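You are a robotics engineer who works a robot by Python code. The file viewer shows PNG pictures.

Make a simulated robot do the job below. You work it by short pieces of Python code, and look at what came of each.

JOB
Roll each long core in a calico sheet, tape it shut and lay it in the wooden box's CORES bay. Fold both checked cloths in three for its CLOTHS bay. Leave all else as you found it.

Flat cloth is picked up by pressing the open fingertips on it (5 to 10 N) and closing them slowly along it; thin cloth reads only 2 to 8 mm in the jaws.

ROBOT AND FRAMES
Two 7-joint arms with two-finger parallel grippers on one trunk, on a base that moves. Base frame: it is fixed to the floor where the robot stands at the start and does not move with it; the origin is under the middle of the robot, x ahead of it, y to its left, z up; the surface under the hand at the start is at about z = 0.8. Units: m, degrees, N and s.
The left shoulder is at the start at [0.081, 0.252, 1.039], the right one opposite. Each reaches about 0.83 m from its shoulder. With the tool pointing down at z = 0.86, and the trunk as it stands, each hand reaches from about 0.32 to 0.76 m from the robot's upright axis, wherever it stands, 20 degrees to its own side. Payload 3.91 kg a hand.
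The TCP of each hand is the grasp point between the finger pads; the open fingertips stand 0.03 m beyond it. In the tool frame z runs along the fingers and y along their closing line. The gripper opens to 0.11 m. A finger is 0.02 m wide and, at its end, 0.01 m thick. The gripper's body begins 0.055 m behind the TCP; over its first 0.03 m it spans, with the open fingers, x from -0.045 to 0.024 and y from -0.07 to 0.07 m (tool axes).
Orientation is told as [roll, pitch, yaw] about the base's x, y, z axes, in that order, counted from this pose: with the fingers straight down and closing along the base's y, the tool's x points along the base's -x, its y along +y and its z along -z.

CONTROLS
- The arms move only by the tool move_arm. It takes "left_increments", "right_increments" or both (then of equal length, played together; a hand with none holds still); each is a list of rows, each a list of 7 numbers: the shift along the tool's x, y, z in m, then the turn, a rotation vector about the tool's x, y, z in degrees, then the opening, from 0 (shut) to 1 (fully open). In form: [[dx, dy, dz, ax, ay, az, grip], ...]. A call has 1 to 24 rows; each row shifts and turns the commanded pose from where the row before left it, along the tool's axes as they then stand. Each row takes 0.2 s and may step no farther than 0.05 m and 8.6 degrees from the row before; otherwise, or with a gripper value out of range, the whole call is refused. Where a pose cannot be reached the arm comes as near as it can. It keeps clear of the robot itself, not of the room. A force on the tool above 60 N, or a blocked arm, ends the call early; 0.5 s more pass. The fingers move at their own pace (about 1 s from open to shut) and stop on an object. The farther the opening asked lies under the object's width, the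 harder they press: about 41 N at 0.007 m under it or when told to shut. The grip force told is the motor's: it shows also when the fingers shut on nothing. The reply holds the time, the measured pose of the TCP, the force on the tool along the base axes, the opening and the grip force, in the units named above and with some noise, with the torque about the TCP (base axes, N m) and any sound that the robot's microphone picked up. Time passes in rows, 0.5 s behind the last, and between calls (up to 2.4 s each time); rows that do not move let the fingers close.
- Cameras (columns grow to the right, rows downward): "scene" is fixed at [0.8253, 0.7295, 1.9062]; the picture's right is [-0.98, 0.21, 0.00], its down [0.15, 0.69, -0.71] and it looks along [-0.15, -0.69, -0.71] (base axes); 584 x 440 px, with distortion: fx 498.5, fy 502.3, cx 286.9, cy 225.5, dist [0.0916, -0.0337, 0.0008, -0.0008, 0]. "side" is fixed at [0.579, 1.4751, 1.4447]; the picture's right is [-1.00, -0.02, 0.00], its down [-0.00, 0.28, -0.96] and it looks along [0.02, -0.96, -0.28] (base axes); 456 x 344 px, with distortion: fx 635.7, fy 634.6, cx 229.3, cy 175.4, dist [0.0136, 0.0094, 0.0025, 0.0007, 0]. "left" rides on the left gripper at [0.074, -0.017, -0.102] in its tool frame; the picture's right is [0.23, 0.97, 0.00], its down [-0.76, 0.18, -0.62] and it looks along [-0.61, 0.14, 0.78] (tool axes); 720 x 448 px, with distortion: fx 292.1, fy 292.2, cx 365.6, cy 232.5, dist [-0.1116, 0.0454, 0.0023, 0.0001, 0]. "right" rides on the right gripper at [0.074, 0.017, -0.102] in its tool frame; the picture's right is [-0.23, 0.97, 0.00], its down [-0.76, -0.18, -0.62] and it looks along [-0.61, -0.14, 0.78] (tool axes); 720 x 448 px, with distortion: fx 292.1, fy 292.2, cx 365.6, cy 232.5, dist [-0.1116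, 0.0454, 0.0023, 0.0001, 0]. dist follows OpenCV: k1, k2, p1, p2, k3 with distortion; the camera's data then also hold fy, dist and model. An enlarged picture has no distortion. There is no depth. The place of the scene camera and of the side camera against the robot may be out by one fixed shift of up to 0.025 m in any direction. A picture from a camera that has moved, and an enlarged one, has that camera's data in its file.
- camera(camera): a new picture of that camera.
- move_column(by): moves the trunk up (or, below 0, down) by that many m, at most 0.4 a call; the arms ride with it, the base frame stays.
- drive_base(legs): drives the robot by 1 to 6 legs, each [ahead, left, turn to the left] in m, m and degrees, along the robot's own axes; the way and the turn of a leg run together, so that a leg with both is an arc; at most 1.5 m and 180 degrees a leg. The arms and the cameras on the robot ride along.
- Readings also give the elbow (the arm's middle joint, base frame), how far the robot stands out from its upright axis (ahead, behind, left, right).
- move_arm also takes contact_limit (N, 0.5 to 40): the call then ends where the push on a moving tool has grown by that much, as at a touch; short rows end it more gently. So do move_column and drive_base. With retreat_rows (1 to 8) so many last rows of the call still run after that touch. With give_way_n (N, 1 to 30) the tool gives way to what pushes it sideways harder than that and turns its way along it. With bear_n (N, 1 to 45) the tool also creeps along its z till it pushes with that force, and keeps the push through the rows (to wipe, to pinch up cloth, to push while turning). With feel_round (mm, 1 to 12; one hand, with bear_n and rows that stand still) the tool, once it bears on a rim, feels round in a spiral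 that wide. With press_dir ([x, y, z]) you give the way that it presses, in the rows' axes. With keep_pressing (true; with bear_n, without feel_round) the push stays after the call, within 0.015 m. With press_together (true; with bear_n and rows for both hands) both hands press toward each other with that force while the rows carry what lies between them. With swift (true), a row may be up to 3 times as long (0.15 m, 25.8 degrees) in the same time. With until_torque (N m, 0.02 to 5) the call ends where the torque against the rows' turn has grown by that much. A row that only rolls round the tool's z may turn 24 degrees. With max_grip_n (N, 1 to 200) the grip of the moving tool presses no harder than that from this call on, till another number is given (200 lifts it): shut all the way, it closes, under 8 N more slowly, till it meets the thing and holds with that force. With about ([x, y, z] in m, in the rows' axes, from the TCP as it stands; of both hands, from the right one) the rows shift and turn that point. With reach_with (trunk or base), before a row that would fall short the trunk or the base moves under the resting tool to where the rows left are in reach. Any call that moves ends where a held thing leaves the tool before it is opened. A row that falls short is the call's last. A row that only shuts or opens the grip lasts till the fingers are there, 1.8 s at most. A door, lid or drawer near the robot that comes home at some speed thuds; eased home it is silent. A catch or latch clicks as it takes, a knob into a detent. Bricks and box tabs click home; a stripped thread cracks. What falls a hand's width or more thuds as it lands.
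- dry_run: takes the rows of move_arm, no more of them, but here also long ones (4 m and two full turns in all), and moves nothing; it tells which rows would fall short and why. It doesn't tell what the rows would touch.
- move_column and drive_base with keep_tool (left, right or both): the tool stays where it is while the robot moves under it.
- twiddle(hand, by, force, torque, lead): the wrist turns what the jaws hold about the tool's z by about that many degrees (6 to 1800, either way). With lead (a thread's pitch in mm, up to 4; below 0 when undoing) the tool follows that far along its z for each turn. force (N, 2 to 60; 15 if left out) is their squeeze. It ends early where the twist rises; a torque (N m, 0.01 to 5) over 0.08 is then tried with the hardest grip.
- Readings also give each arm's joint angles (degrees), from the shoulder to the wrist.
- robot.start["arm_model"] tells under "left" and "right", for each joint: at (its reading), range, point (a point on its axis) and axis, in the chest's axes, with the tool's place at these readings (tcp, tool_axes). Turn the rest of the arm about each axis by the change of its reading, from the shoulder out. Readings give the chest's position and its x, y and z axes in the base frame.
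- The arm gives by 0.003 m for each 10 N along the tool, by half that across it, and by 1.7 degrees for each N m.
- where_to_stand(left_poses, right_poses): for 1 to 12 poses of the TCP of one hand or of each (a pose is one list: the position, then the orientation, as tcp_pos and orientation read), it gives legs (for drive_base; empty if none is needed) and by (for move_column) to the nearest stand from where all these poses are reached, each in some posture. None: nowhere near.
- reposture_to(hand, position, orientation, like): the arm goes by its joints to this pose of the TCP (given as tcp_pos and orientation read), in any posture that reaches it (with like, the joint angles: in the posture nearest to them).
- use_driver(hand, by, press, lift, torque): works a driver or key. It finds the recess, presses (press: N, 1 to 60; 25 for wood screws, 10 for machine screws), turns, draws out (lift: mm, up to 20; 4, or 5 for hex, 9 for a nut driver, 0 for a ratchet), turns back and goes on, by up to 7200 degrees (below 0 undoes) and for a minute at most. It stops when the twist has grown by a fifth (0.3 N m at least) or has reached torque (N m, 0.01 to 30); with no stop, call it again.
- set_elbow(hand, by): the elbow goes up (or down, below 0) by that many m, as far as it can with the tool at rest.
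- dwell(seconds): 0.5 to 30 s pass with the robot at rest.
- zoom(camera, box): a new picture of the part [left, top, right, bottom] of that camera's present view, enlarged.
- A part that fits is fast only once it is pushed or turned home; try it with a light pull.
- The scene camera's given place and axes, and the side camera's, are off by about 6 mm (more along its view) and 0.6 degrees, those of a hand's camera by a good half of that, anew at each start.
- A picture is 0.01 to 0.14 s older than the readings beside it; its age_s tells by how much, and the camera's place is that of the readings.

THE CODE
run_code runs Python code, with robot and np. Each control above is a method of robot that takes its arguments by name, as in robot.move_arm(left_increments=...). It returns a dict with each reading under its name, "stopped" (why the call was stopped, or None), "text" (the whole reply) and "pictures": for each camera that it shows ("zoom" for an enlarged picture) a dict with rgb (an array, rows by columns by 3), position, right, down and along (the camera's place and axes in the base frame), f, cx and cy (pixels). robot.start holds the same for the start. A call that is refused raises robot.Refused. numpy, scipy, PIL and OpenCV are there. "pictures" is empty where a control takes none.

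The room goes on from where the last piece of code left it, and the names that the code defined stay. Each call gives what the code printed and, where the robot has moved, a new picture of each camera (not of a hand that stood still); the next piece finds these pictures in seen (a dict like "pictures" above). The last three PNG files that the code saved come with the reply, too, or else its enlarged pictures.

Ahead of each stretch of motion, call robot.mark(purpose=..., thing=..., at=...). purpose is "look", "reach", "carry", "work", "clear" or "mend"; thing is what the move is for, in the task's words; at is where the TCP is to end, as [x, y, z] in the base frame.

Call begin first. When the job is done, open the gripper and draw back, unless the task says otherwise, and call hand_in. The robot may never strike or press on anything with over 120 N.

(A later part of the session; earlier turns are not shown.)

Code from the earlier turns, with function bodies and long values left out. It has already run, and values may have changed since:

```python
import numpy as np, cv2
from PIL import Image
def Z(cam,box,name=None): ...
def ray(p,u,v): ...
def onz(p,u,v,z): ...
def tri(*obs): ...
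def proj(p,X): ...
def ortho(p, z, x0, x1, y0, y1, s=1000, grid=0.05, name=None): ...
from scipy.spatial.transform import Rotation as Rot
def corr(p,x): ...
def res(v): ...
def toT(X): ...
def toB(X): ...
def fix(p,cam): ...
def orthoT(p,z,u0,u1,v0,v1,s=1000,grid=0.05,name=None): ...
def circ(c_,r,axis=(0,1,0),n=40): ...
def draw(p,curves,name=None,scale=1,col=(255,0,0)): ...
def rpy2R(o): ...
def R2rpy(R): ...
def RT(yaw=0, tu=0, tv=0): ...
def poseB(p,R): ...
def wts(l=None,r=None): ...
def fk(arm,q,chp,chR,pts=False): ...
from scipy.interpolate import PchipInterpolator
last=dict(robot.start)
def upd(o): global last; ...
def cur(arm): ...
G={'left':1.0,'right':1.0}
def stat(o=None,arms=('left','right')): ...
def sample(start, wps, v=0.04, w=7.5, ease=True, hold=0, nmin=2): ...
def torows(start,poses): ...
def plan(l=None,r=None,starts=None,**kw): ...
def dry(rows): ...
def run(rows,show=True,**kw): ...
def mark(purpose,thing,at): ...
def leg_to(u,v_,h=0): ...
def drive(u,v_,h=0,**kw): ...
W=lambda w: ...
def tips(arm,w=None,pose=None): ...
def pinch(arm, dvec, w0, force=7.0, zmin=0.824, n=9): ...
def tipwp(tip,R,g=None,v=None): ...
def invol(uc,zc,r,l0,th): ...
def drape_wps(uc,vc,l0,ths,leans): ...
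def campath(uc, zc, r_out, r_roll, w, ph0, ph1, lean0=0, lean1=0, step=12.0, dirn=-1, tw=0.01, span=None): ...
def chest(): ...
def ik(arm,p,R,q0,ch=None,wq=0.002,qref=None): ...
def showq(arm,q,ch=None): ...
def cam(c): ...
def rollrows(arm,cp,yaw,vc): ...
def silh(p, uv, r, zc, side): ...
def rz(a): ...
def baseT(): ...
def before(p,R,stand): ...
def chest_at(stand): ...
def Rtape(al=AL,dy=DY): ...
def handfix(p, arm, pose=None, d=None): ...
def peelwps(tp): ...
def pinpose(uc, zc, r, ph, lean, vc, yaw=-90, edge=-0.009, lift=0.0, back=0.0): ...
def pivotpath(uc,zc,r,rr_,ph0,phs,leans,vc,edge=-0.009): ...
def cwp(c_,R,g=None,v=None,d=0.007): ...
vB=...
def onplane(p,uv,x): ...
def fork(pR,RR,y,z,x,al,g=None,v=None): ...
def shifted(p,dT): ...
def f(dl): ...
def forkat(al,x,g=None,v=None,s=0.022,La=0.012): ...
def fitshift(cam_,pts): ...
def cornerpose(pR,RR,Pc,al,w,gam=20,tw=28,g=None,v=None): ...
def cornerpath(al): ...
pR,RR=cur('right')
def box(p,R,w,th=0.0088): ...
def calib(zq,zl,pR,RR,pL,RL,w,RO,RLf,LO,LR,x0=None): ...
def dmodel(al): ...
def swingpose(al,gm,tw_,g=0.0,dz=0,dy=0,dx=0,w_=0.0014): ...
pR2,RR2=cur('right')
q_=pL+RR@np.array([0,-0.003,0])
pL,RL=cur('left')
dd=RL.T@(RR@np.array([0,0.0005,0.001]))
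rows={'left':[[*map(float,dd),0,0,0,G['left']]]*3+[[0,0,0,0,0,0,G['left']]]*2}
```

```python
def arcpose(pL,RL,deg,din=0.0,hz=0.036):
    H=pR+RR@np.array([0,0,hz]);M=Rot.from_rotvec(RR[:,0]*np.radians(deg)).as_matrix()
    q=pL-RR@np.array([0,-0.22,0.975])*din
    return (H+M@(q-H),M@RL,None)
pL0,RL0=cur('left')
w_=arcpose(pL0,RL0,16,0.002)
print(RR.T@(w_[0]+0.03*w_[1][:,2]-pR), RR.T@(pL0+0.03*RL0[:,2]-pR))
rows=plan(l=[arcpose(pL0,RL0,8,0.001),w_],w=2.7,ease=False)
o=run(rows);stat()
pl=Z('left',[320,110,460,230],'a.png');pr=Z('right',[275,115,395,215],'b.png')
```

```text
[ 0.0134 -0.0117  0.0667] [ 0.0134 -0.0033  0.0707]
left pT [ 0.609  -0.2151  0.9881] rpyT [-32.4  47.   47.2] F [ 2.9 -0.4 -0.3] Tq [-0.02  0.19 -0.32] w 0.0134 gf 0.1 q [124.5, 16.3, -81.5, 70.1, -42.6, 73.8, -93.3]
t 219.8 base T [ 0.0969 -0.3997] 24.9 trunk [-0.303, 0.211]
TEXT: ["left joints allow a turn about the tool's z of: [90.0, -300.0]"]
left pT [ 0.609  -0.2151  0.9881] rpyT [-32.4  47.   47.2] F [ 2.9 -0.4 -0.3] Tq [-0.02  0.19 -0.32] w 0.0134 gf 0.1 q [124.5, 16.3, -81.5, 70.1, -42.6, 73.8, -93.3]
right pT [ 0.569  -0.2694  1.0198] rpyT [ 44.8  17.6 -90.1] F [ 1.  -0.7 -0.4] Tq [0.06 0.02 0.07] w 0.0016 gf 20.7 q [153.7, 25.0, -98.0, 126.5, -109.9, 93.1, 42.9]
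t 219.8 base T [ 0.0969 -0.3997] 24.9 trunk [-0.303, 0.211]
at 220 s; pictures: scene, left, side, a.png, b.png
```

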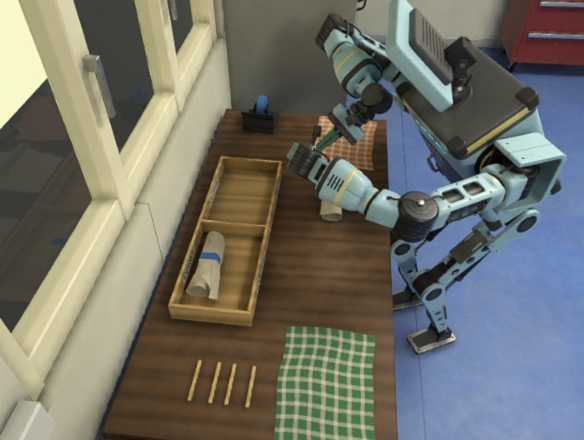

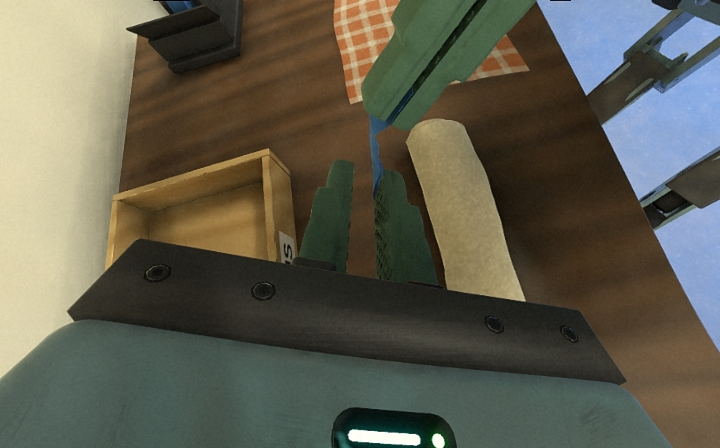

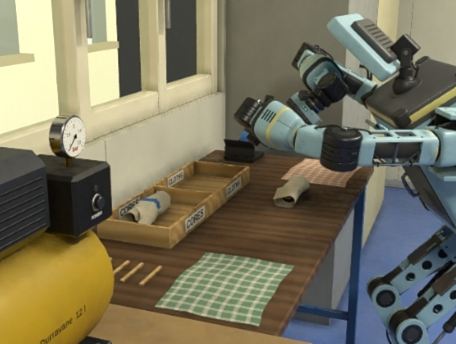

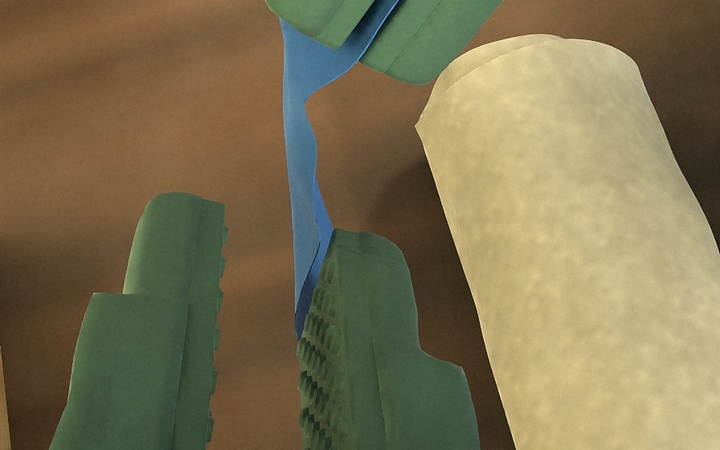

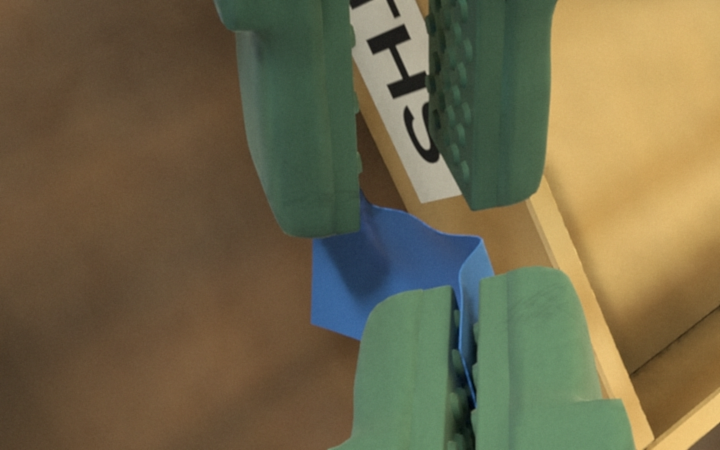

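```python
x,e=tri((handfix(pl,'left'),305,98),(handfix(pr,'right'),482,237));print('crease',RR.T@(toT(x)-pR),e)
wA=swingpose(0,15,10,dz=0.0055,dx=-0.002,dy=0.003,g=G['left'])
wB=swingpose(0,15,10,dz=0.0055,dx=-0.002,dy=0.0,g=0.0)
mark('mend','tape strip',wB[0])
rows=plan(l=[arcpose(pL0,RL0,5,0.002),wA],w=4,v=0.004,ease=False)
r2=plan(l=[wB],starts={'left':wA[:2]},v=0.0015,ease=False,hold=2)
rows['left']+=r2['left']
o=run(rows);stat()
pl=Z('left',[320,90,440,190],'a.png');pr=Z('right',[295,110,415,210],'b.png')
```

```text
crease [ 0.0103 -0.0005  0.0404] [0.0013, 0.0013]
left pT [ 0.6125 -0.2197  0.9956] rpyT [-44.7  34.9  34.2] F [ 2.8 -0.  -0.8] Tq [-0.1   0.18 -0.31] w 0.0013 gf 14.1 q [123.7, 17.6, -78.8, 74.3, -47.9, 69.3, -103.8]
t 222.1 base T [ 0.0969 -0.3997] 24.9 trunk [-0.303, 0.211]
TEXT: ["left joints allow a turn about the tool's z of: [70.0, -320.0]"]
left pT [ 0.6125 -0.2197  0.9956] rpyT [-44.7  34.9  34.2] F [ 2.8 -0.  -0.8] Tq [-0.1   0.18 -0.31] w 0.0013 gf 14.1 q [123.7, 17.6, -78.8, 74.3, -47.9, 69.3, -103.8]
right pT [ 0.5689 -0.2694  1.0201] rpyT [ 44.8  17.6 -90.1] F [ 0.7 -0.9 -0.3] Tq [0.06 0.01 0.06] w 0.0016 gf 20.9 q [153.7, 25.0, -98.0, 126.5, -109.9, 93.1, 42.9]
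t 222.1 base T [ 0.0969 -0.3997] 24.9 trunk [-0.303, 0.211]
at 222 s; pictures: scene, left, side, a.png, b.png
```

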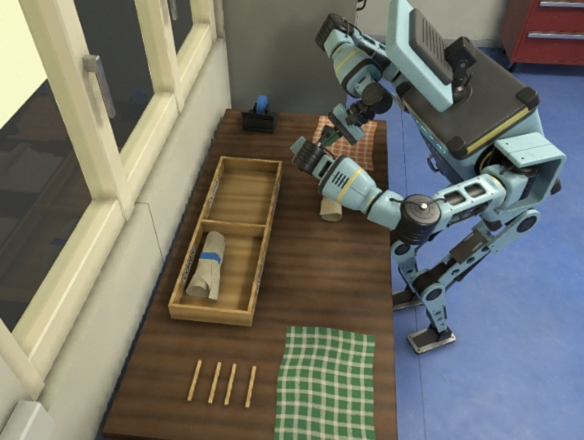

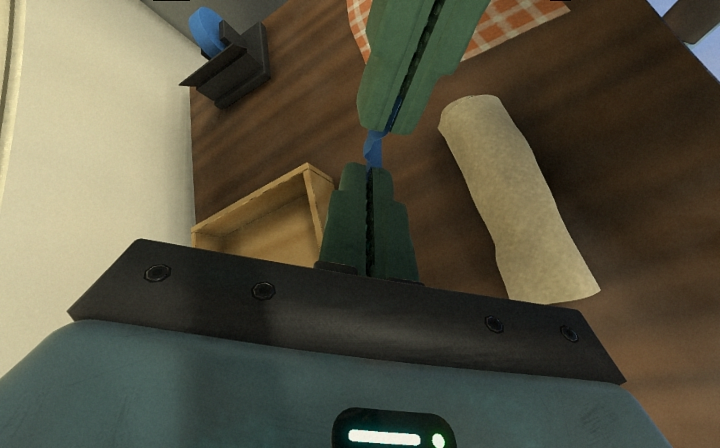

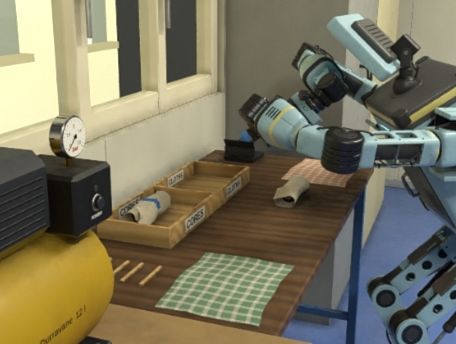

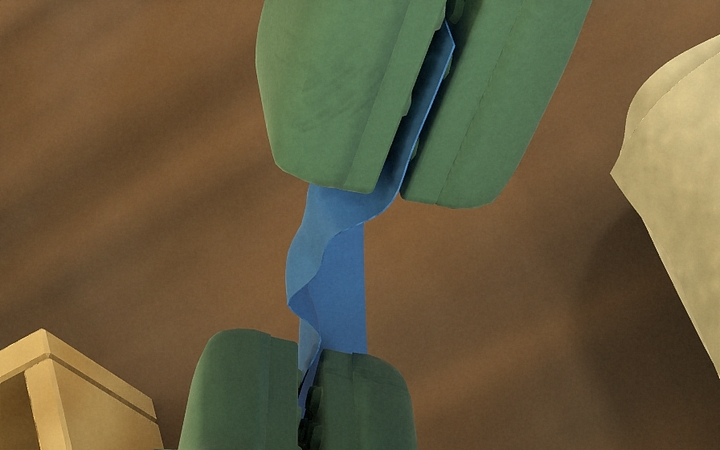

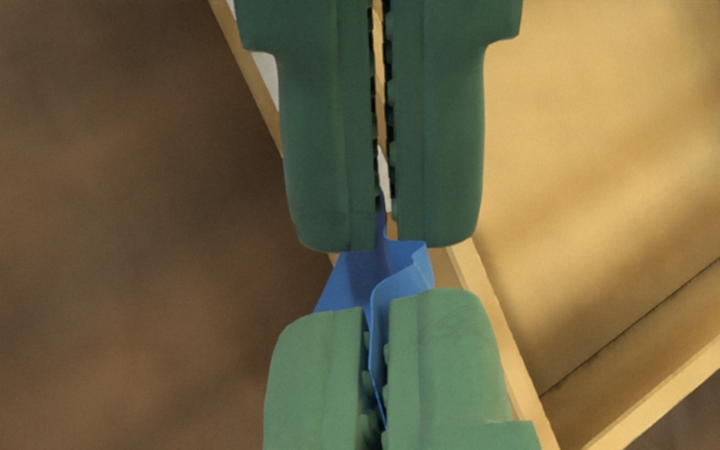

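```python
def Fr(): return RR.T@toT(np.array(last['right_ft_force']))
F0=Fr();print(F0)
for k,(dz_,dx_) in enumerate([(0.0095,0.0005),(0.011,0.0015),(0.0125,0.002)]):
    w_=swingpose(0,15,10,dz=dz_,dx=dx_)
    o=run(plan(l=[w_],v=0.0016,ease=False),show=False)
    print(dz_,(Fr()-F0).round(2),last['left_gripper_width'])
    if (Fr()-F0)[2]>0.6 : break
stat()
pl=Z('left',[320,90,440,190],'a.png');pr=Z('right',[295,110,415,210],'b.png')
```

```text
[-0.958   0.5148  0.5265]
0.0095 [0.3  0.16 0.15] 0.0013
0.011 [0.82 0.05 0.56] 0.0013
0.0125 [1.43 0.07 2.33] 0.0013
left pT [ 0.6172 -0.2144  0.9923] rpyT [-45.3  35.2  33.8] F [ 0.8 -2.1  0.5] Tq [-0.07  0.19 -0.32] w 0.0013 gf 12.8 q [123.0, 17.4, -78.4, 72.7, -47.7, 70.1, -105.3]
right pT [ 0.5695 -0.269   1.0199] rpyT [ 44.8  17.6 -90.1] F [ 2.4  0.9 -1.4] Tq [ 0.09 -0.    0.09] w 0.0016 gf 21.1 q [153.7, 25.0, -98.1, 126.4, -110.1, 93.0, 42.9]
t 224.5 base T [ 0.0969 -0.3997] 24.9 trunk [-0.303, 0.211]
at 225 s; pictures: scene, left, side, a.png, b.png
```

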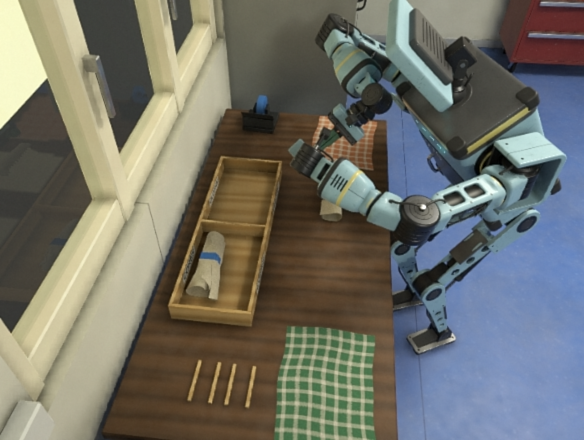

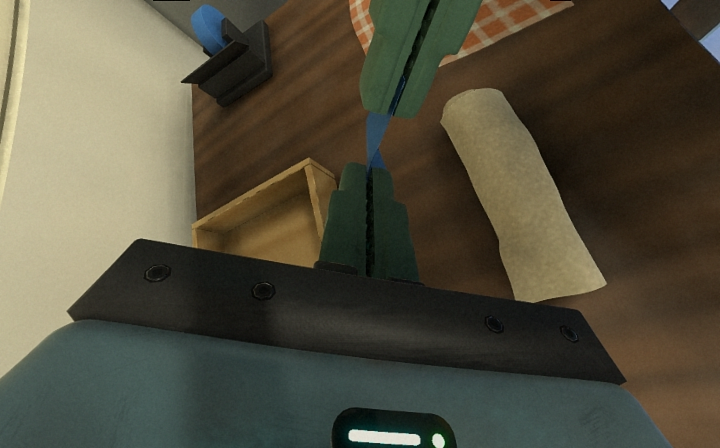

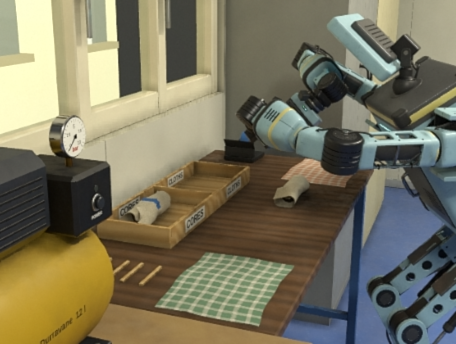

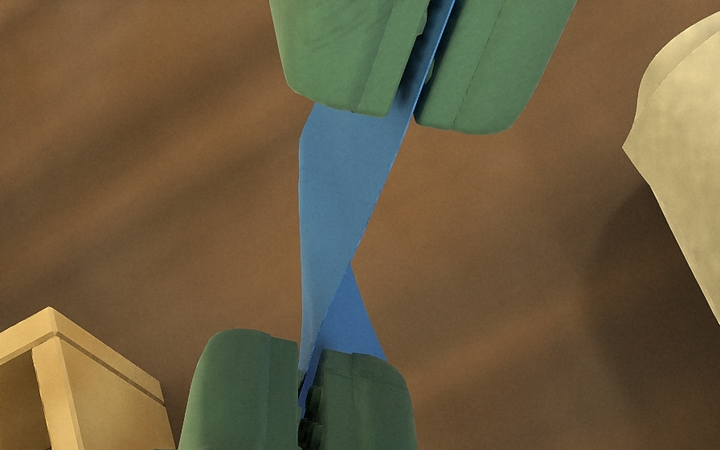

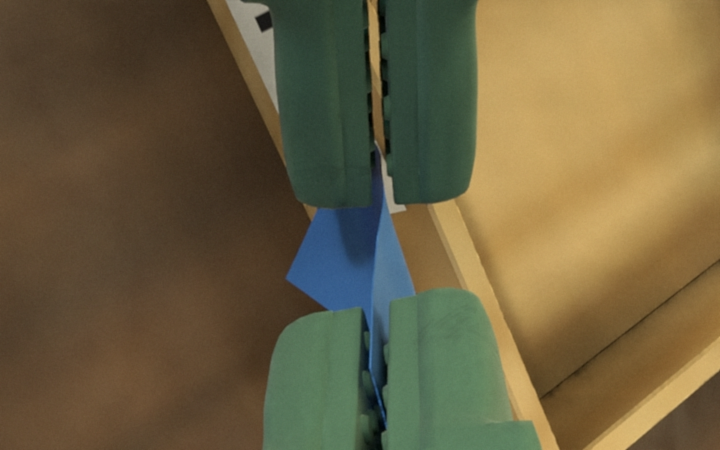

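```python
pL,RL=cur('left');pR1,RR1=cur('right')
prf=handfix(pr,'right');plf=handfix(pl,'left')
# corner of the strip: ray of right camera cut with plane x=0.012 of the right tool
o_,d_=ray(prf,376,142);o_=RR1.T@(toT(o_)-pR1);d_=RR1.T@toT(d_);c_=o_+d_*(0.012-o_[0])/d_[0];print('corner in right frame',c_)
print('in left frame',RL.T@(pR1+RR1@c_-pL))
# left fingertip corner as told, in right frame
for sx in(1,-1): print(sx,RR1.T@(pL+RL@np.array([0.01*sx,0,0.03])-pR1))
Z('side',[255,160,325,215],'a.png')
Z('scene',[300,160,370,230],'b.png')
Image.fromarray(cv2.resize(cam('right')['rgb'][60:340,40:420],None,fx=2,fy=2,interpolation=cv2.INTER_CUBIC)).save('c.png')
```

```text
corner in right frame [ 0.012  -0.0015  0.074 ]
in left frame [-0.0015 -0.0006  0.0337]
1 [ 0.0126 -0.0015  0.062 ]
-1 [ 0.0178 -0.0015  0.0813]
at 225 s; pictures: a.png, b.png, c.png
```

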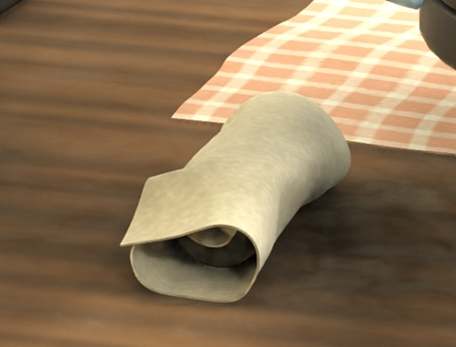

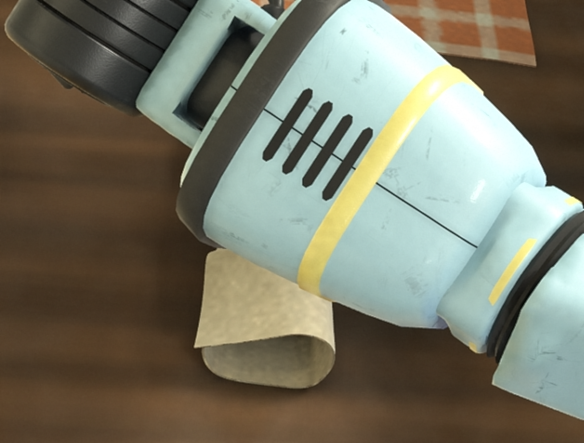

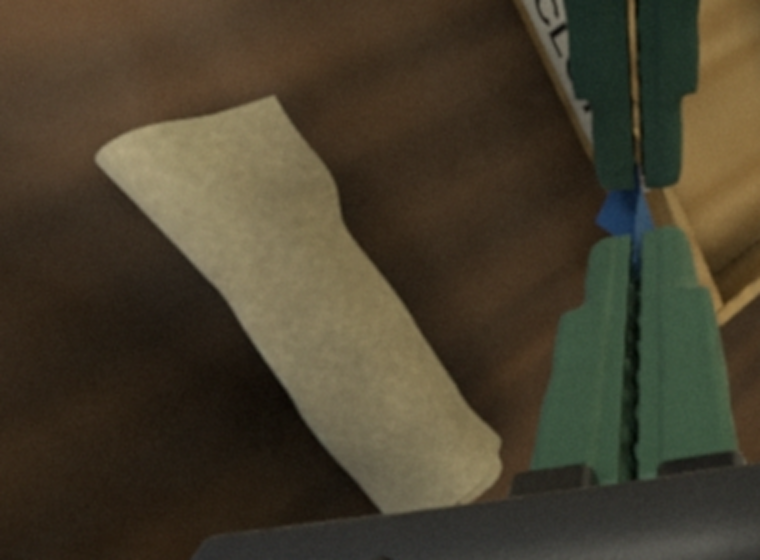

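```python
PL=np.array([-0.0015,-0.0006,0.0337]);ROOT=np.array([0.012,-0.0008,0.030])
def lpose(pr_,Rr_,al,gam,tw,L):
    R=cornerpose(pr_,Rr_,[0,0,0],al,0.0014,gam,tw)[1];a=np.radians(al)
    P=pr_+Rr_@(ROOT+L*np.array([0,-np.sin(a),np.cos(a)]))
    return (P-R@PL,R,0.0)
def body(p,R):
    pts=[[x,y,z] for x in(-0.045,0.024) for y in(-0.07,0.07) for z in(-0.055,-0.085)]
    return p+np.array(pts)@R.T
def campos(p,R,arm): return p+R@np.array([0.074,-0.017 if arm=='left' else 0.017,-0.102])
x=lpose(pR1,RR1,0,15,10,0.044);print(x[0]-pL,np.degrees(Rot.from_matrix(x[1].T@RL).magnitude()))
def bodydist(pa,Ra,pb,Rb):
    g=np.array([[x,y,z] for x in np.linspace(-0.045,0.024,5) for y in np.linspace(-0.07,0.07,9) for z in(-0.055,-0.085)])
    A=pa+g@Ra.T;B=pb+g@Rb.T
    ca,cb=campos(pa,Ra,'left'),campos(pb,Rb,'right')
    return np.linalg.norm(A[:,None]-B[None],axis=2).min().round(3),np.linalg.norm(ca-cb).round(3),np.linalg.norm(B-ca,axis=1).min().round(3),np.linalg.norm(A-cb,axis=1).min().round(3)
print('now',bodydist(pL,RL,pR1,RR1))
uc2,zc2=0.533,0.827
def Jpose(rad,ang,lean,tv=0,dz=0,vc=vB):
    a=np.radians(ang);return tipwp([uc2+rad*np.sin(a),vc,zc2+rad*np.cos(a)+dz],RT(-90,lean,tv),0.0)
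for lean,tv in((45,0),(45,8),(55,0)):
  rp=Jpose(0.038,40,lean,tv)
  for al,gam,tw in((-20,15,35),(-30,15,35),(-40,15,35),(-30,15,42),(-30,25,38),(-40,25,35),(-30,15,28)):
    lp=lpose(rp[0],rp[1],al,gam,tw,0.040);B=body(*lp[:2]);i=B[:,2].argmin()
    print(lean,tv,al,gam,tw,'tip',(lp[0]+0.03*lp[1][:,2]).round(3),'low',B[i].round(3),'dist',bodydist(*lp[:2],*rp[:2]),'rlow',body(*rp[:2])[:,2].min().round(3))
```

```text
[ 0.0006 -0.0002  0.0006] 0.2993609683578246
now (np.float64(0.102), np.float64(0.085), np.float64(0.097), np.float64(0.129))
45 0 -20 15 35 tip [ 0.592 -0.248  0.841] low [ 0.602 -0.13   0.827] dist (np.float64(0.064), np.float64(0.068), np.float64(0.067), np.float64(0.111)) rlow 0.867
45 0 -30 15 35 tip [ 0.594 -0.248  0.847] low [ 0.606 -0.13   0.835] dist (np.float64(0.047), np.float64(0.05), np.float64(0.068), np.float64(0.099)) rlow 0.867
45 0 -40 15 35 tip [ 0.595 -0.248  0.854] low [ 0.609 -0.13   0.844] dist (np.float64(0.03), np.float64(0.035), np.float64(0.068), np.float64(0.085)) rlow 0.867
45 0 -30 15 42 tip [ 0.594 -0.248  0.848] low [ 0.61  -0.13   0.849] dist (np.float64(0.047), np.float64(0.054), np.float64(0.058), np.float64(0.099)) rlow 0.867
45 0 -30 25 38 tip [ 0.593 -0.249  0.848] low [ 0.587 -0.13   0.846] dist (np.float64(0.042), np.float64(0.04), np.float64(0.045), np.float64(0.084)) rlow 0.867
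45 0 -40 25 35 tip [ 0.594 -0.249  0.854] low [ 0.588 -0.13   0.846] dist (np.float64(0.024), np.float64(0.02), np.float64(0.049), np.float64(0.072)) rlow 0.867
45 0 -30 15 28 tip [ 0.594 -0.248  0.847] low [ 0.603 -0.132  0.822] dist (np.float64(0.049), np.float64(0.051), np.float64(0.077), np.float64(0.099)) rlow 0.867
45 8 -20 15 35 tip [ 0.592 -0.246  0.843] low [ 0.602 -0.128  0.846] dist (np.float64(0.064), np.float64(0.068), np.float64(0.067), np.float64(0.111)) rlow 0.86
45 8 -30 15 35 tip [ 0.594 -0.247  0.85 ] low [ 0.606 -0.129  0.854] dist (np.float64(0.047), np.float64(0.05), np.float64(0.068), np.float64(0.099)) rlow 0.86
45 8 -40 15 35 tip [ 0.595 -0.248  0.856] low [ 0.609 -0.13   0.863] dist (np.float64(0.03), np.float64(0.035), np.float64(0.068), np.float64(0.085)) rlow 0.86
45 8 -30 15 42 tip [ 0.594 -0.247  0.85 ] low [ 0.61  -0.131  0.867] dist (np.float64(0.047), np.float64(0.054), np.float64(0.058), np.float64(0.099)) rlow 0.86
45 8 -30 25 38 tip [ 0.593 -0.248  0.85 ] low [ 0.587 -0.13   0.865] dist (np.float64(0.042), np.float64(0.04), np.float64(0.045), np.float64(0.084)) rlow 0.86
45 8 -40 25 35 tip [ 0.594 -0.248  0.856] low [ 0.588 -0.13   0.864] dist (np.float64(0.024), np.float64(0.02), np.float64(0.049), np.float64(0.072)) rlow 0.86
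45 8 -30 15 28 tip [ 0.594 -0.247  0.849] low [ 0.603 -0.129  0.84 ] dist (np.float64(0.049), np.float64(0.051), np.float64(0.077), np.float64(0.099)) rlow 0.86
55 0 -20 15 35 tip [ 0.594 -0.248  0.847] low [ 0.606 -0.13   0.835] dist (np.float64(0.064), np.float64(0.068), np.float64(0.067), np.float64(0.111)) rlow 0.848
55 0 -30 15 35 tip [ 0.595 -0.248  0.854] low [ 0.609 -0.13   0.844] dist (np.float64(0.047), np.float64(0.05), np.float64(0.068), np.float64(0.099)) rlow 0.848
55 0 -40 15 35 tip [ 0.594 -0.248  0.86 ] low [ 0.544 -0.148  0.847] dist (np.float64(0.03), np.float64(0.035), np.float64(0.068), np.float64(0.085)) rlow 0.848
55 0 -30 15 42 tip [ 0.595 -0.248  0.854] low [ 0.61  -0.13   0.858] dist (np.float64(0.047), np.float64(0.054), np.float64(0.058), np.float64(0.099)) rlow 0.848
55 0 -30 25 38 tip [ 0.594 -0.249  0.854] low [ 0.588 -0.13   0.852] dist (np.float64(0.042), np.float64(0.04), np.float64(0.045), np.float64(0.084)) rlow 0.848
55 0 -40 25 35 tip [ 0.594 -0.249  0.86 ] low [ 0.527 -0.159  0.846] dist (np.float64(0.024), np.float64(0.02), np.float64(0.049), np.float64(0.072)) rlow 0.848
55 0 -30 15 28 tip [ 0.595 -0.248  0.853] low [ 0.608 -0.132  0.83 ] dist (np.float64(0.049), np.float64(0.051), np.float64(0.077), np.float64(0.099)) rlow 0.848
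at 225 s; pictures: none, as the robot has not moved
```

```python
def both_path(keys,v=0.025,w=5.0):
    # keys: list of (tipR(3),lean,tv,al,gam,tw,L); dense joint path for both hands
    K=np.array([np.r_[k[0],k[1:]] for k in keys],float);T=[0]
    for a_,b_ in zip(K,K[1:]): T.append(T[-1]+max(np.linalg.norm(b_[:3]-a_[:3])/v,np.abs(b_[3:8]-a_[3:8]).max()/w,abs(b_[8]-a_[8])/0.003,0.5))
    f=PchipInterpolator(T,K);n=int(np.ceil(T[-1]+1));s=np.ones(n);s[0]=0.55;s[-1]=0.45;ts=np.cumsum(s)/s.sum()*T[-1]
    Ls,Rs=[],[]
    for t in np.r_[0,ts]:
        k=f(min(t,T[-1]));rp=tipwp(k[:3],RT(-90,k[3],k[4]),0.0);Rs.append(rp);Ls.append(lpose(rp[0],rp[1],*k[5:9]))
    return {'left':torows(Ls[0],Ls[1:]),'right':torows(Rs[0],Rs[1:])},Ls,Rs
def Jtip(rad,ang,dz=0): a=np.radians(ang);return np.array([uc2+rad*np.sin(a),vB,zc2+rad*np.cos(a)+dz])
k0=(pR+0.03*RR[:,2],45,18,0,15,10,0.044)
print(np.degrees(Rot.from_matrix(RT(-90,45,18).T@RR1).magnitude()),pR-pR1)
for lean,tv,al,gam,tw in((45,0,-15,10,38),(45,0,-20,5,38),(50,0,-10,15,38),(50,0,-15,10,36),(50,4,-10,10,32),(55,0,-5,15,35),(55,0,-10,10,33)):
    kf=(Jtip(0.040,38),lean,tv,al,gam,tw,0.040)
    km=(Jtip(0.040,38,0.06),lean,tv,al,gam,tw,0.039)
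    rows,Ls,Rs=both_path([k0,km,kf]);lp,rp=Ls[-1],Rs[-1];B=body(*lp[:2]);i=B[:,2].argmin()
    d=dry(rows)
    print(lean,tv,al,gam,tw,'tip',(lp[0]+0.03*lp[1][:,2]).round(3),'low',B[i].round(3),'dist',np.array(bodydist(*lp[:2],*rp[:2])),d['text'][:300])
```

```text
0.44471558403764894 [-0.0004 -0.0003  0.0001]
dry 10 rows: every row is in reach
45 0 -15 10 38 tip [ 0.591 -0.248  0.841] low [ 0.611 -0.132  0.825] dist [0.075 0.087 0.072 0.125] every row is in reach
dry 10 rows: every row is in reach
45 0 -20 5 38 tip [ 0.592 -0.248  0.843] low [ 0.623 -0.134  0.826] dist [0.07  0.087 0.079 0.127] every row is in reach
dry 10 rows: every row is in reach
50 0 -10 15 38 tip [ 0.591 -0.248  0.841] low [ 0.602 -0.13   0.831] dist [0.079 0.09  0.065 0.12 ] every row is in reach
dry 9 rows: every row is in reach
50 0 -15 10 36 tip [ 0.592 -0.248  0.843] low [ 0.612 -0.132  0.827] dist [0.076 0.086 0.075 0.125] every row is in reach
dry 8 rows: every row is in reach
50 4 -10 10 32 tip [ 0.591 -0.247  0.841] low [ 0.605 -0.13   0.824] dist [0.084 0.092 0.082 0.129] every row is in reach
dry 9 rows: every row is in reach
55 0 -5 15 35 tip [ 0.591 -0.248  0.84 ] low [ 0.599 -0.13   0.825] dist [0.087 0.096 0.071 0.123] every row is in reach
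dry 9 rows: every row is in reach
55 0 -10 10 33 tip [ 0.592 -0.248  0.843] low [ 0.61  -0.132  0.821] dist [0.084 0.092 0.08  0.128] every row is in reach
at 225 s; pictures: scene, side
```

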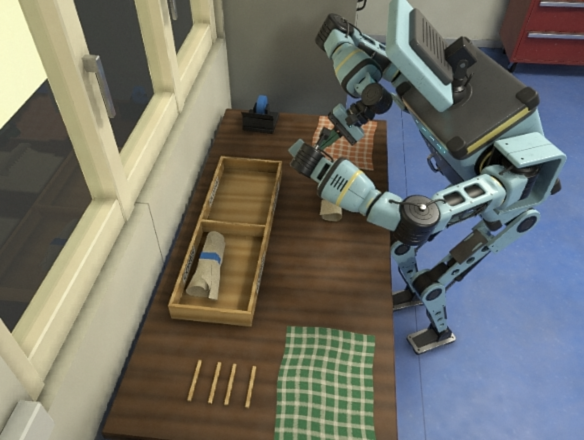

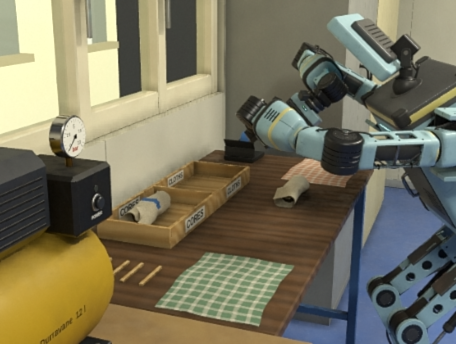

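```python
k1=(k0[0]+np.array([-0.001,0,-0.004]),45,17.5,0,15,11,0.0395)
km=(Jtip(0.040,38,0.05),50,3,-10,12,34,0.039)
kh=(Jtip(0.040,38,0.025),50,3,-10,12,34,0.039)
rows,Ls,Rs=both_path([k0,k1,km,kh],v=0.014,w=3.0)
d=dry(rows);print(d['text'][:200])
if 'every row' in d['text']:
    mark('carry','tape strip',Rs[-1][0])
    o=run(rows)
    print(np.linalg.norm(cur('left')[0]-Ls[-1][0]),np.linalg.norm(cur('right')[0]-Rs[-1][0]))
    pl=Z('left',[270,60,510,260],'a.png');pr=Z('right',[255,100,455,260],'b.png')
```

```text
dry 12 rows: every row is in reach
every row is in reach
left pT [ 0.593  -0.2242  0.8836] rpyT [-46.4  28.9  15.4] F [ 2.2 -1.1 -0.2] Tq [ 0.01  0.16 -0.25] w 0.0013 gf 13.4 q [113.4, 14.5, -80.7, 69.9, -51.0, 76.1, -128.0]
right pT [ 0.5347 -0.2649  0.9028] rpyT [ 49.7   2.8 -90. ] F [ 0.6  0.  -0.5] Tq [ 0.02 -0.03  0.01] w 0.0016 gf 20.9 q [145.5, 9.0, -110.8, 126.4, -115.3, 101.0, 52.6]
t 227.4 base T [ 0.0969 -0.3997] 24.9 trunk [-0.303, 0.211]
TEXT: ["left joints allow a turn about the tool's z of: [50.0, -340.0]", "right joints allow a turn about the tool's z of: [120.0, -230.0]"]
0.0016779623523477598 0.0008681673110803749
at 228 s; pictures: scene, right, left, side, a.png, b.png
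```

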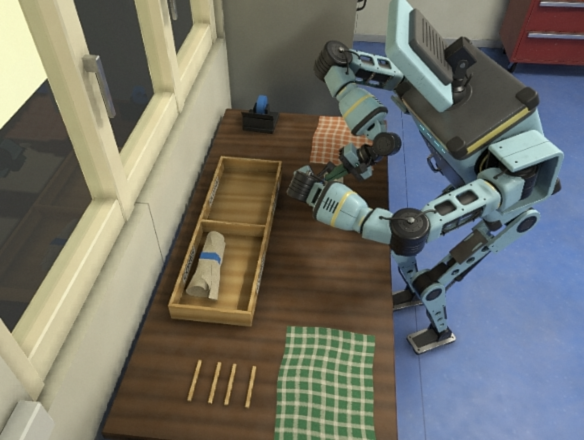

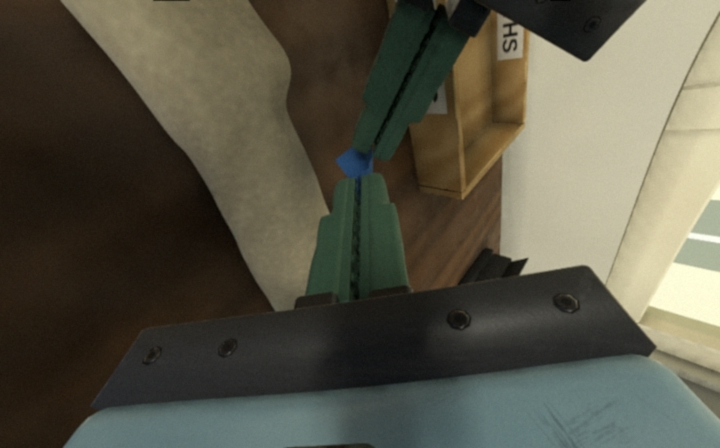

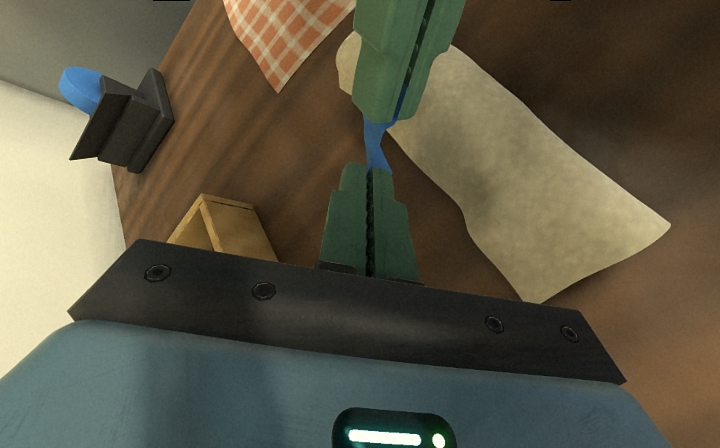

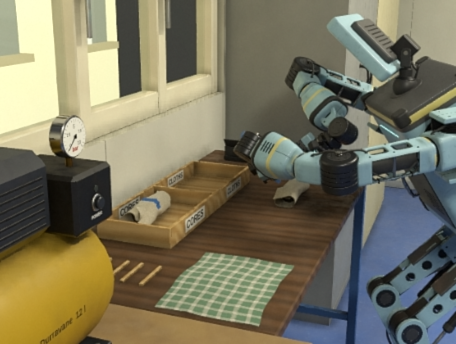

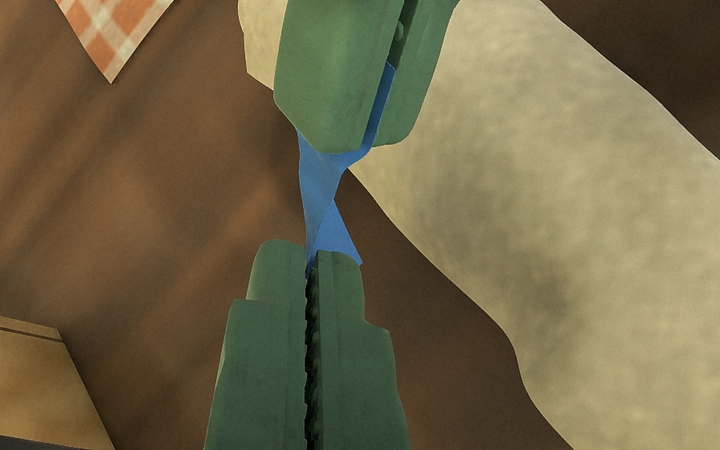

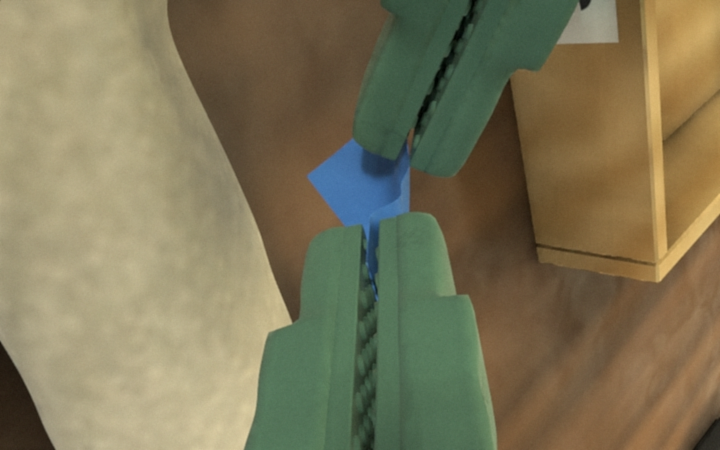

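```python
pl0=handfix(cam('left'),'left');pr0=handfix(cam('right'),'right')
for nm,p_,pts in(('L far',pl0,[(388,135),(405,160),(430,183),(460,207)]),('L near',pl0,[(455,47),(490,76),(520,102),(550,132)]),('R far',pr0,[(287,105),(300,145),(315,180),(328,212)]),('R near',pr0,[(190,155),(215,200),(240,252),(275,308)])):
    print(nm,[silh(p_,uv,0.027,zc2,1 if 'far' in nm else -1) for uv in pts], toT(p_['position']).round(3))
cs=[circ([uc2,v_,zc2],0.027) for v_ in(vB-0.04,vB,vB+0.04)]
draw(pl0,cs+tips('right'),'a.png',2);draw(pr0,cs+tips('left'),'b.png',2)
Z('side',[255,160,325,215],'c.png')
```

```text
L far [(np.float64(0.5403), np.float64(-0.284)), (np.float64(0.5424), np.float64(-0.262)), (np.float64(0.5398), np.float64(-0.239)), (np.float64(0.5357), np.float64(-0.217))] [ 0.554 -0.17   0.989]
L near [(np.float64(0.5296), np.float64(-0.291)), (np.float64(0.5302), np.float64(-0.26)), (np.float64(0.5308), np.float64(-0.237)), (np.float64(0.5324), np.float64(-0.215))] [ 0.554 -0.17   0.989]
R far [(np.float64(0.537), np.float64(-0.216)), (np.float64(0.5351), np.float64(-0.239)), (np.float64(0.5356), np.float64(-0.262)), (np.float64(0.5355), np.float64(-0.286))] [ 0.469 -0.193  0.986]
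R near [(np.float64(0.5339), np.float64(-0.22)), (np.float64(0.5325), np.float64(-0.247)), (np.float64(0.5282), np.float64(-0.282)), (np.float64(0.5262), np.float64(-0.333))] [ 0.469 -0.193  0.986]
at 228 s; pictures: a.png, b.png, c.png
```

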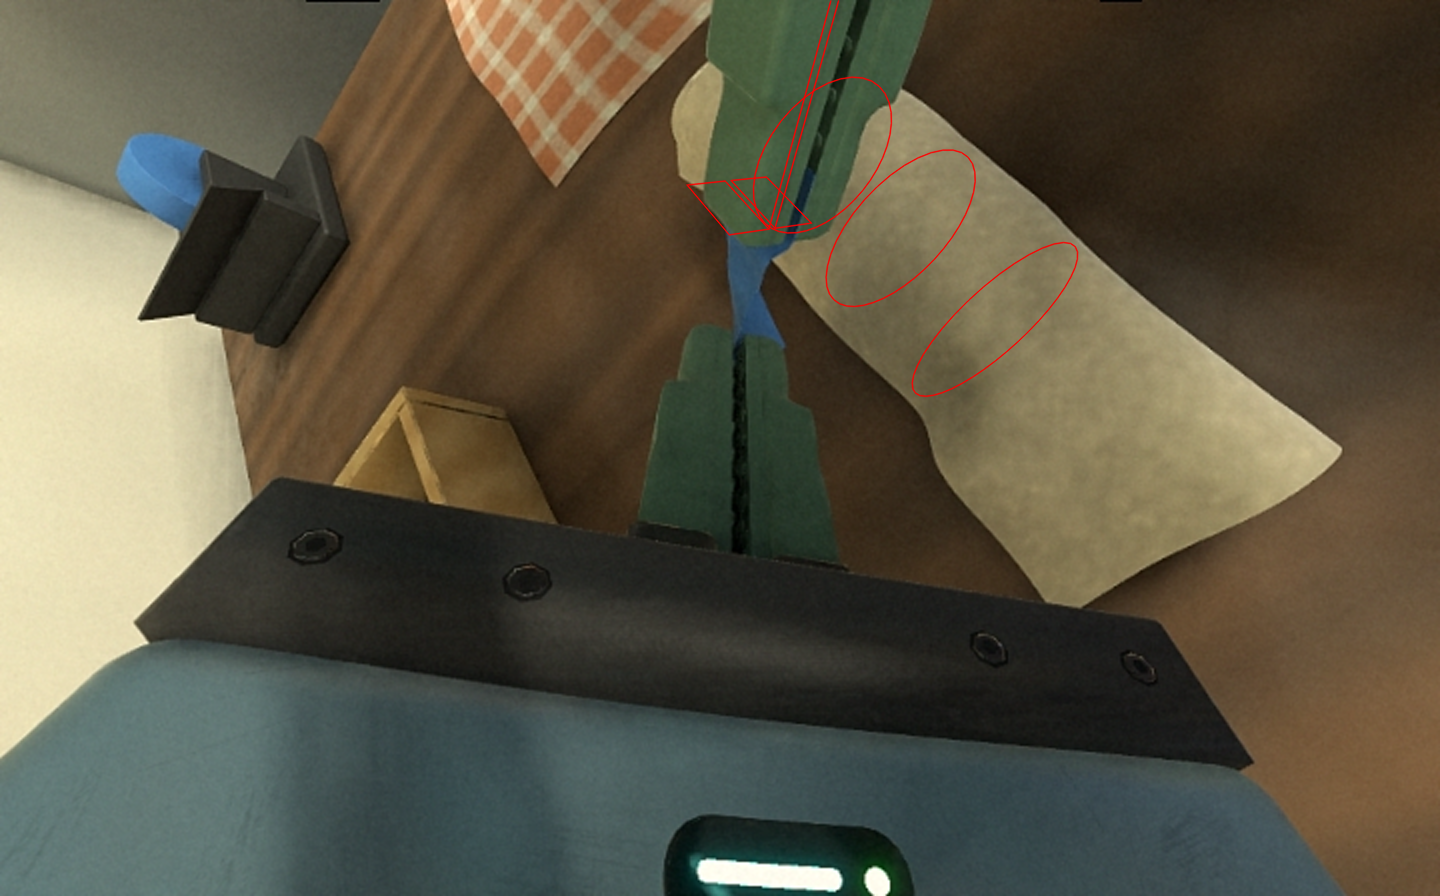

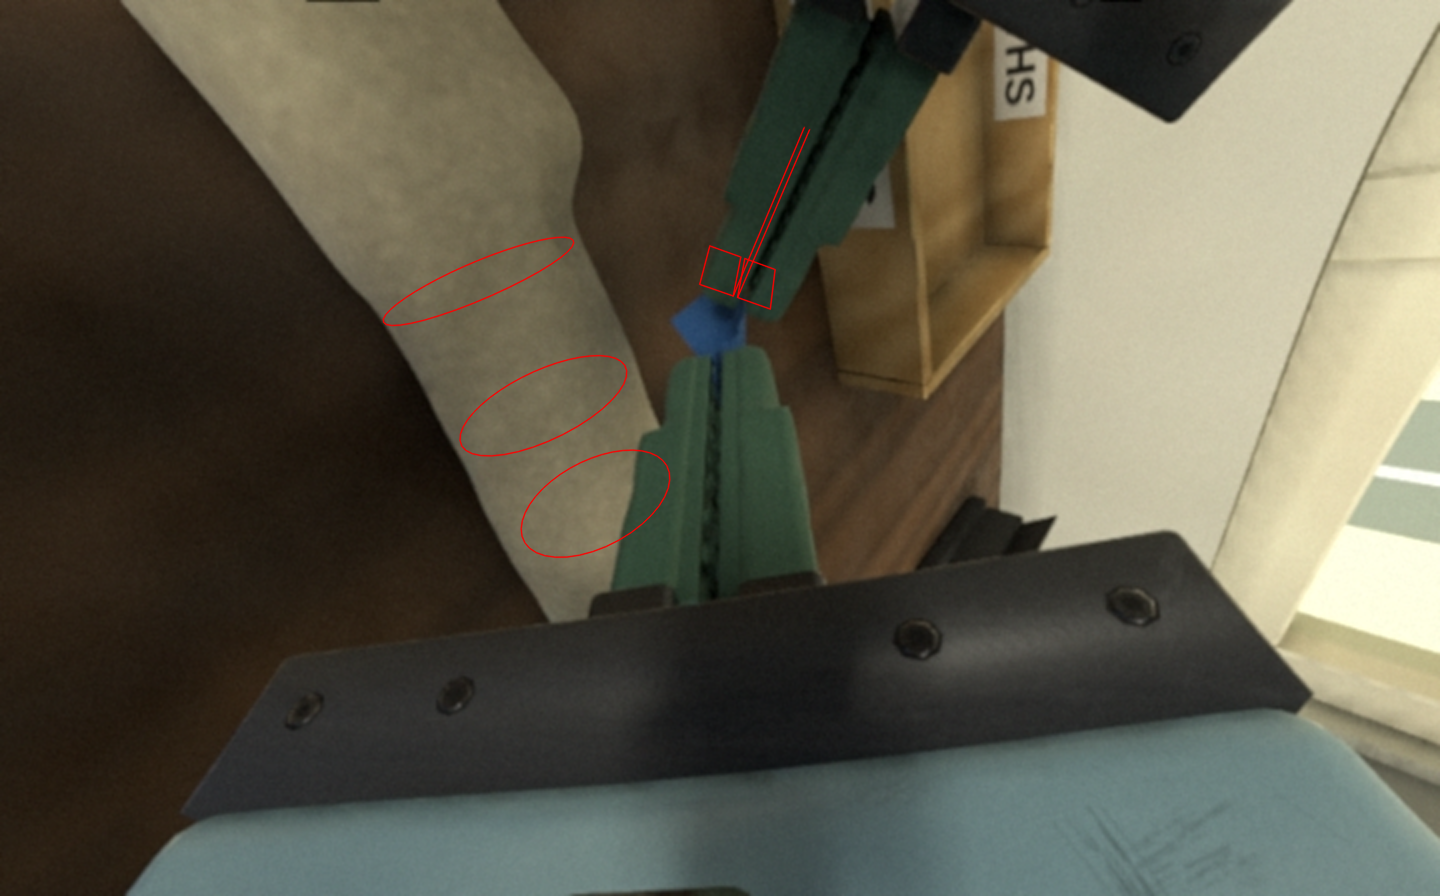

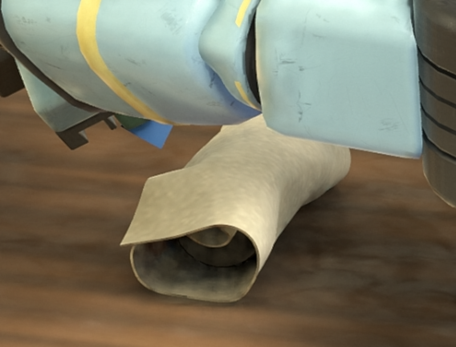

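```python
kf=(Jtip(0.040,39,0.0),50,3,-8,12,34,0.040)
rows,Ls,Rs=both_path([kh,kf],v=0.007,w=3.0)
mark('carry','tape strip',Rs[-1][0])
o=run(rows)
pl=Z('left',[270,60,510,260],'a.png');pr=Z('right',[255,100,455,260],'b.png');Z('side',[255,160,325,215],'c.png')
```

```text
left pT [ 0.5938 -0.2239  0.8559] rpyT [-46.   31.   15.7] F [ 2.3 -0.9 -0.1] Tq [ 0.    0.17 -0.28] w 0.0013 gf 13.5 q [110.9, 13.3, -81.3, 67.0, -51.3, 76.7, -129.6]
right pT [ 0.5347 -0.2641  0.8777] rpyT [ 49.8   2.9 -90. ] F [ 0.7 -0.1 -0.6] Tq [ 0.05 -0.05  0.01] w 0.0016 gf 20.8 q [142.7, 7.8, -113.4, 125.9, -118.5, 100.7, 54.6]
t 228.8 base T [ 0.0969 -0.3997] 24.9 trunk [-0.303, 0.211]
TEXT: ["left joints allow a turn about the tool's z of: [50.0, -340.0]", "right joints allow a turn about the tool's z of: [120.0, -240.0]"]
at 229 s; pictures: scene, right, left, side, a.png, b.png, c.png
```

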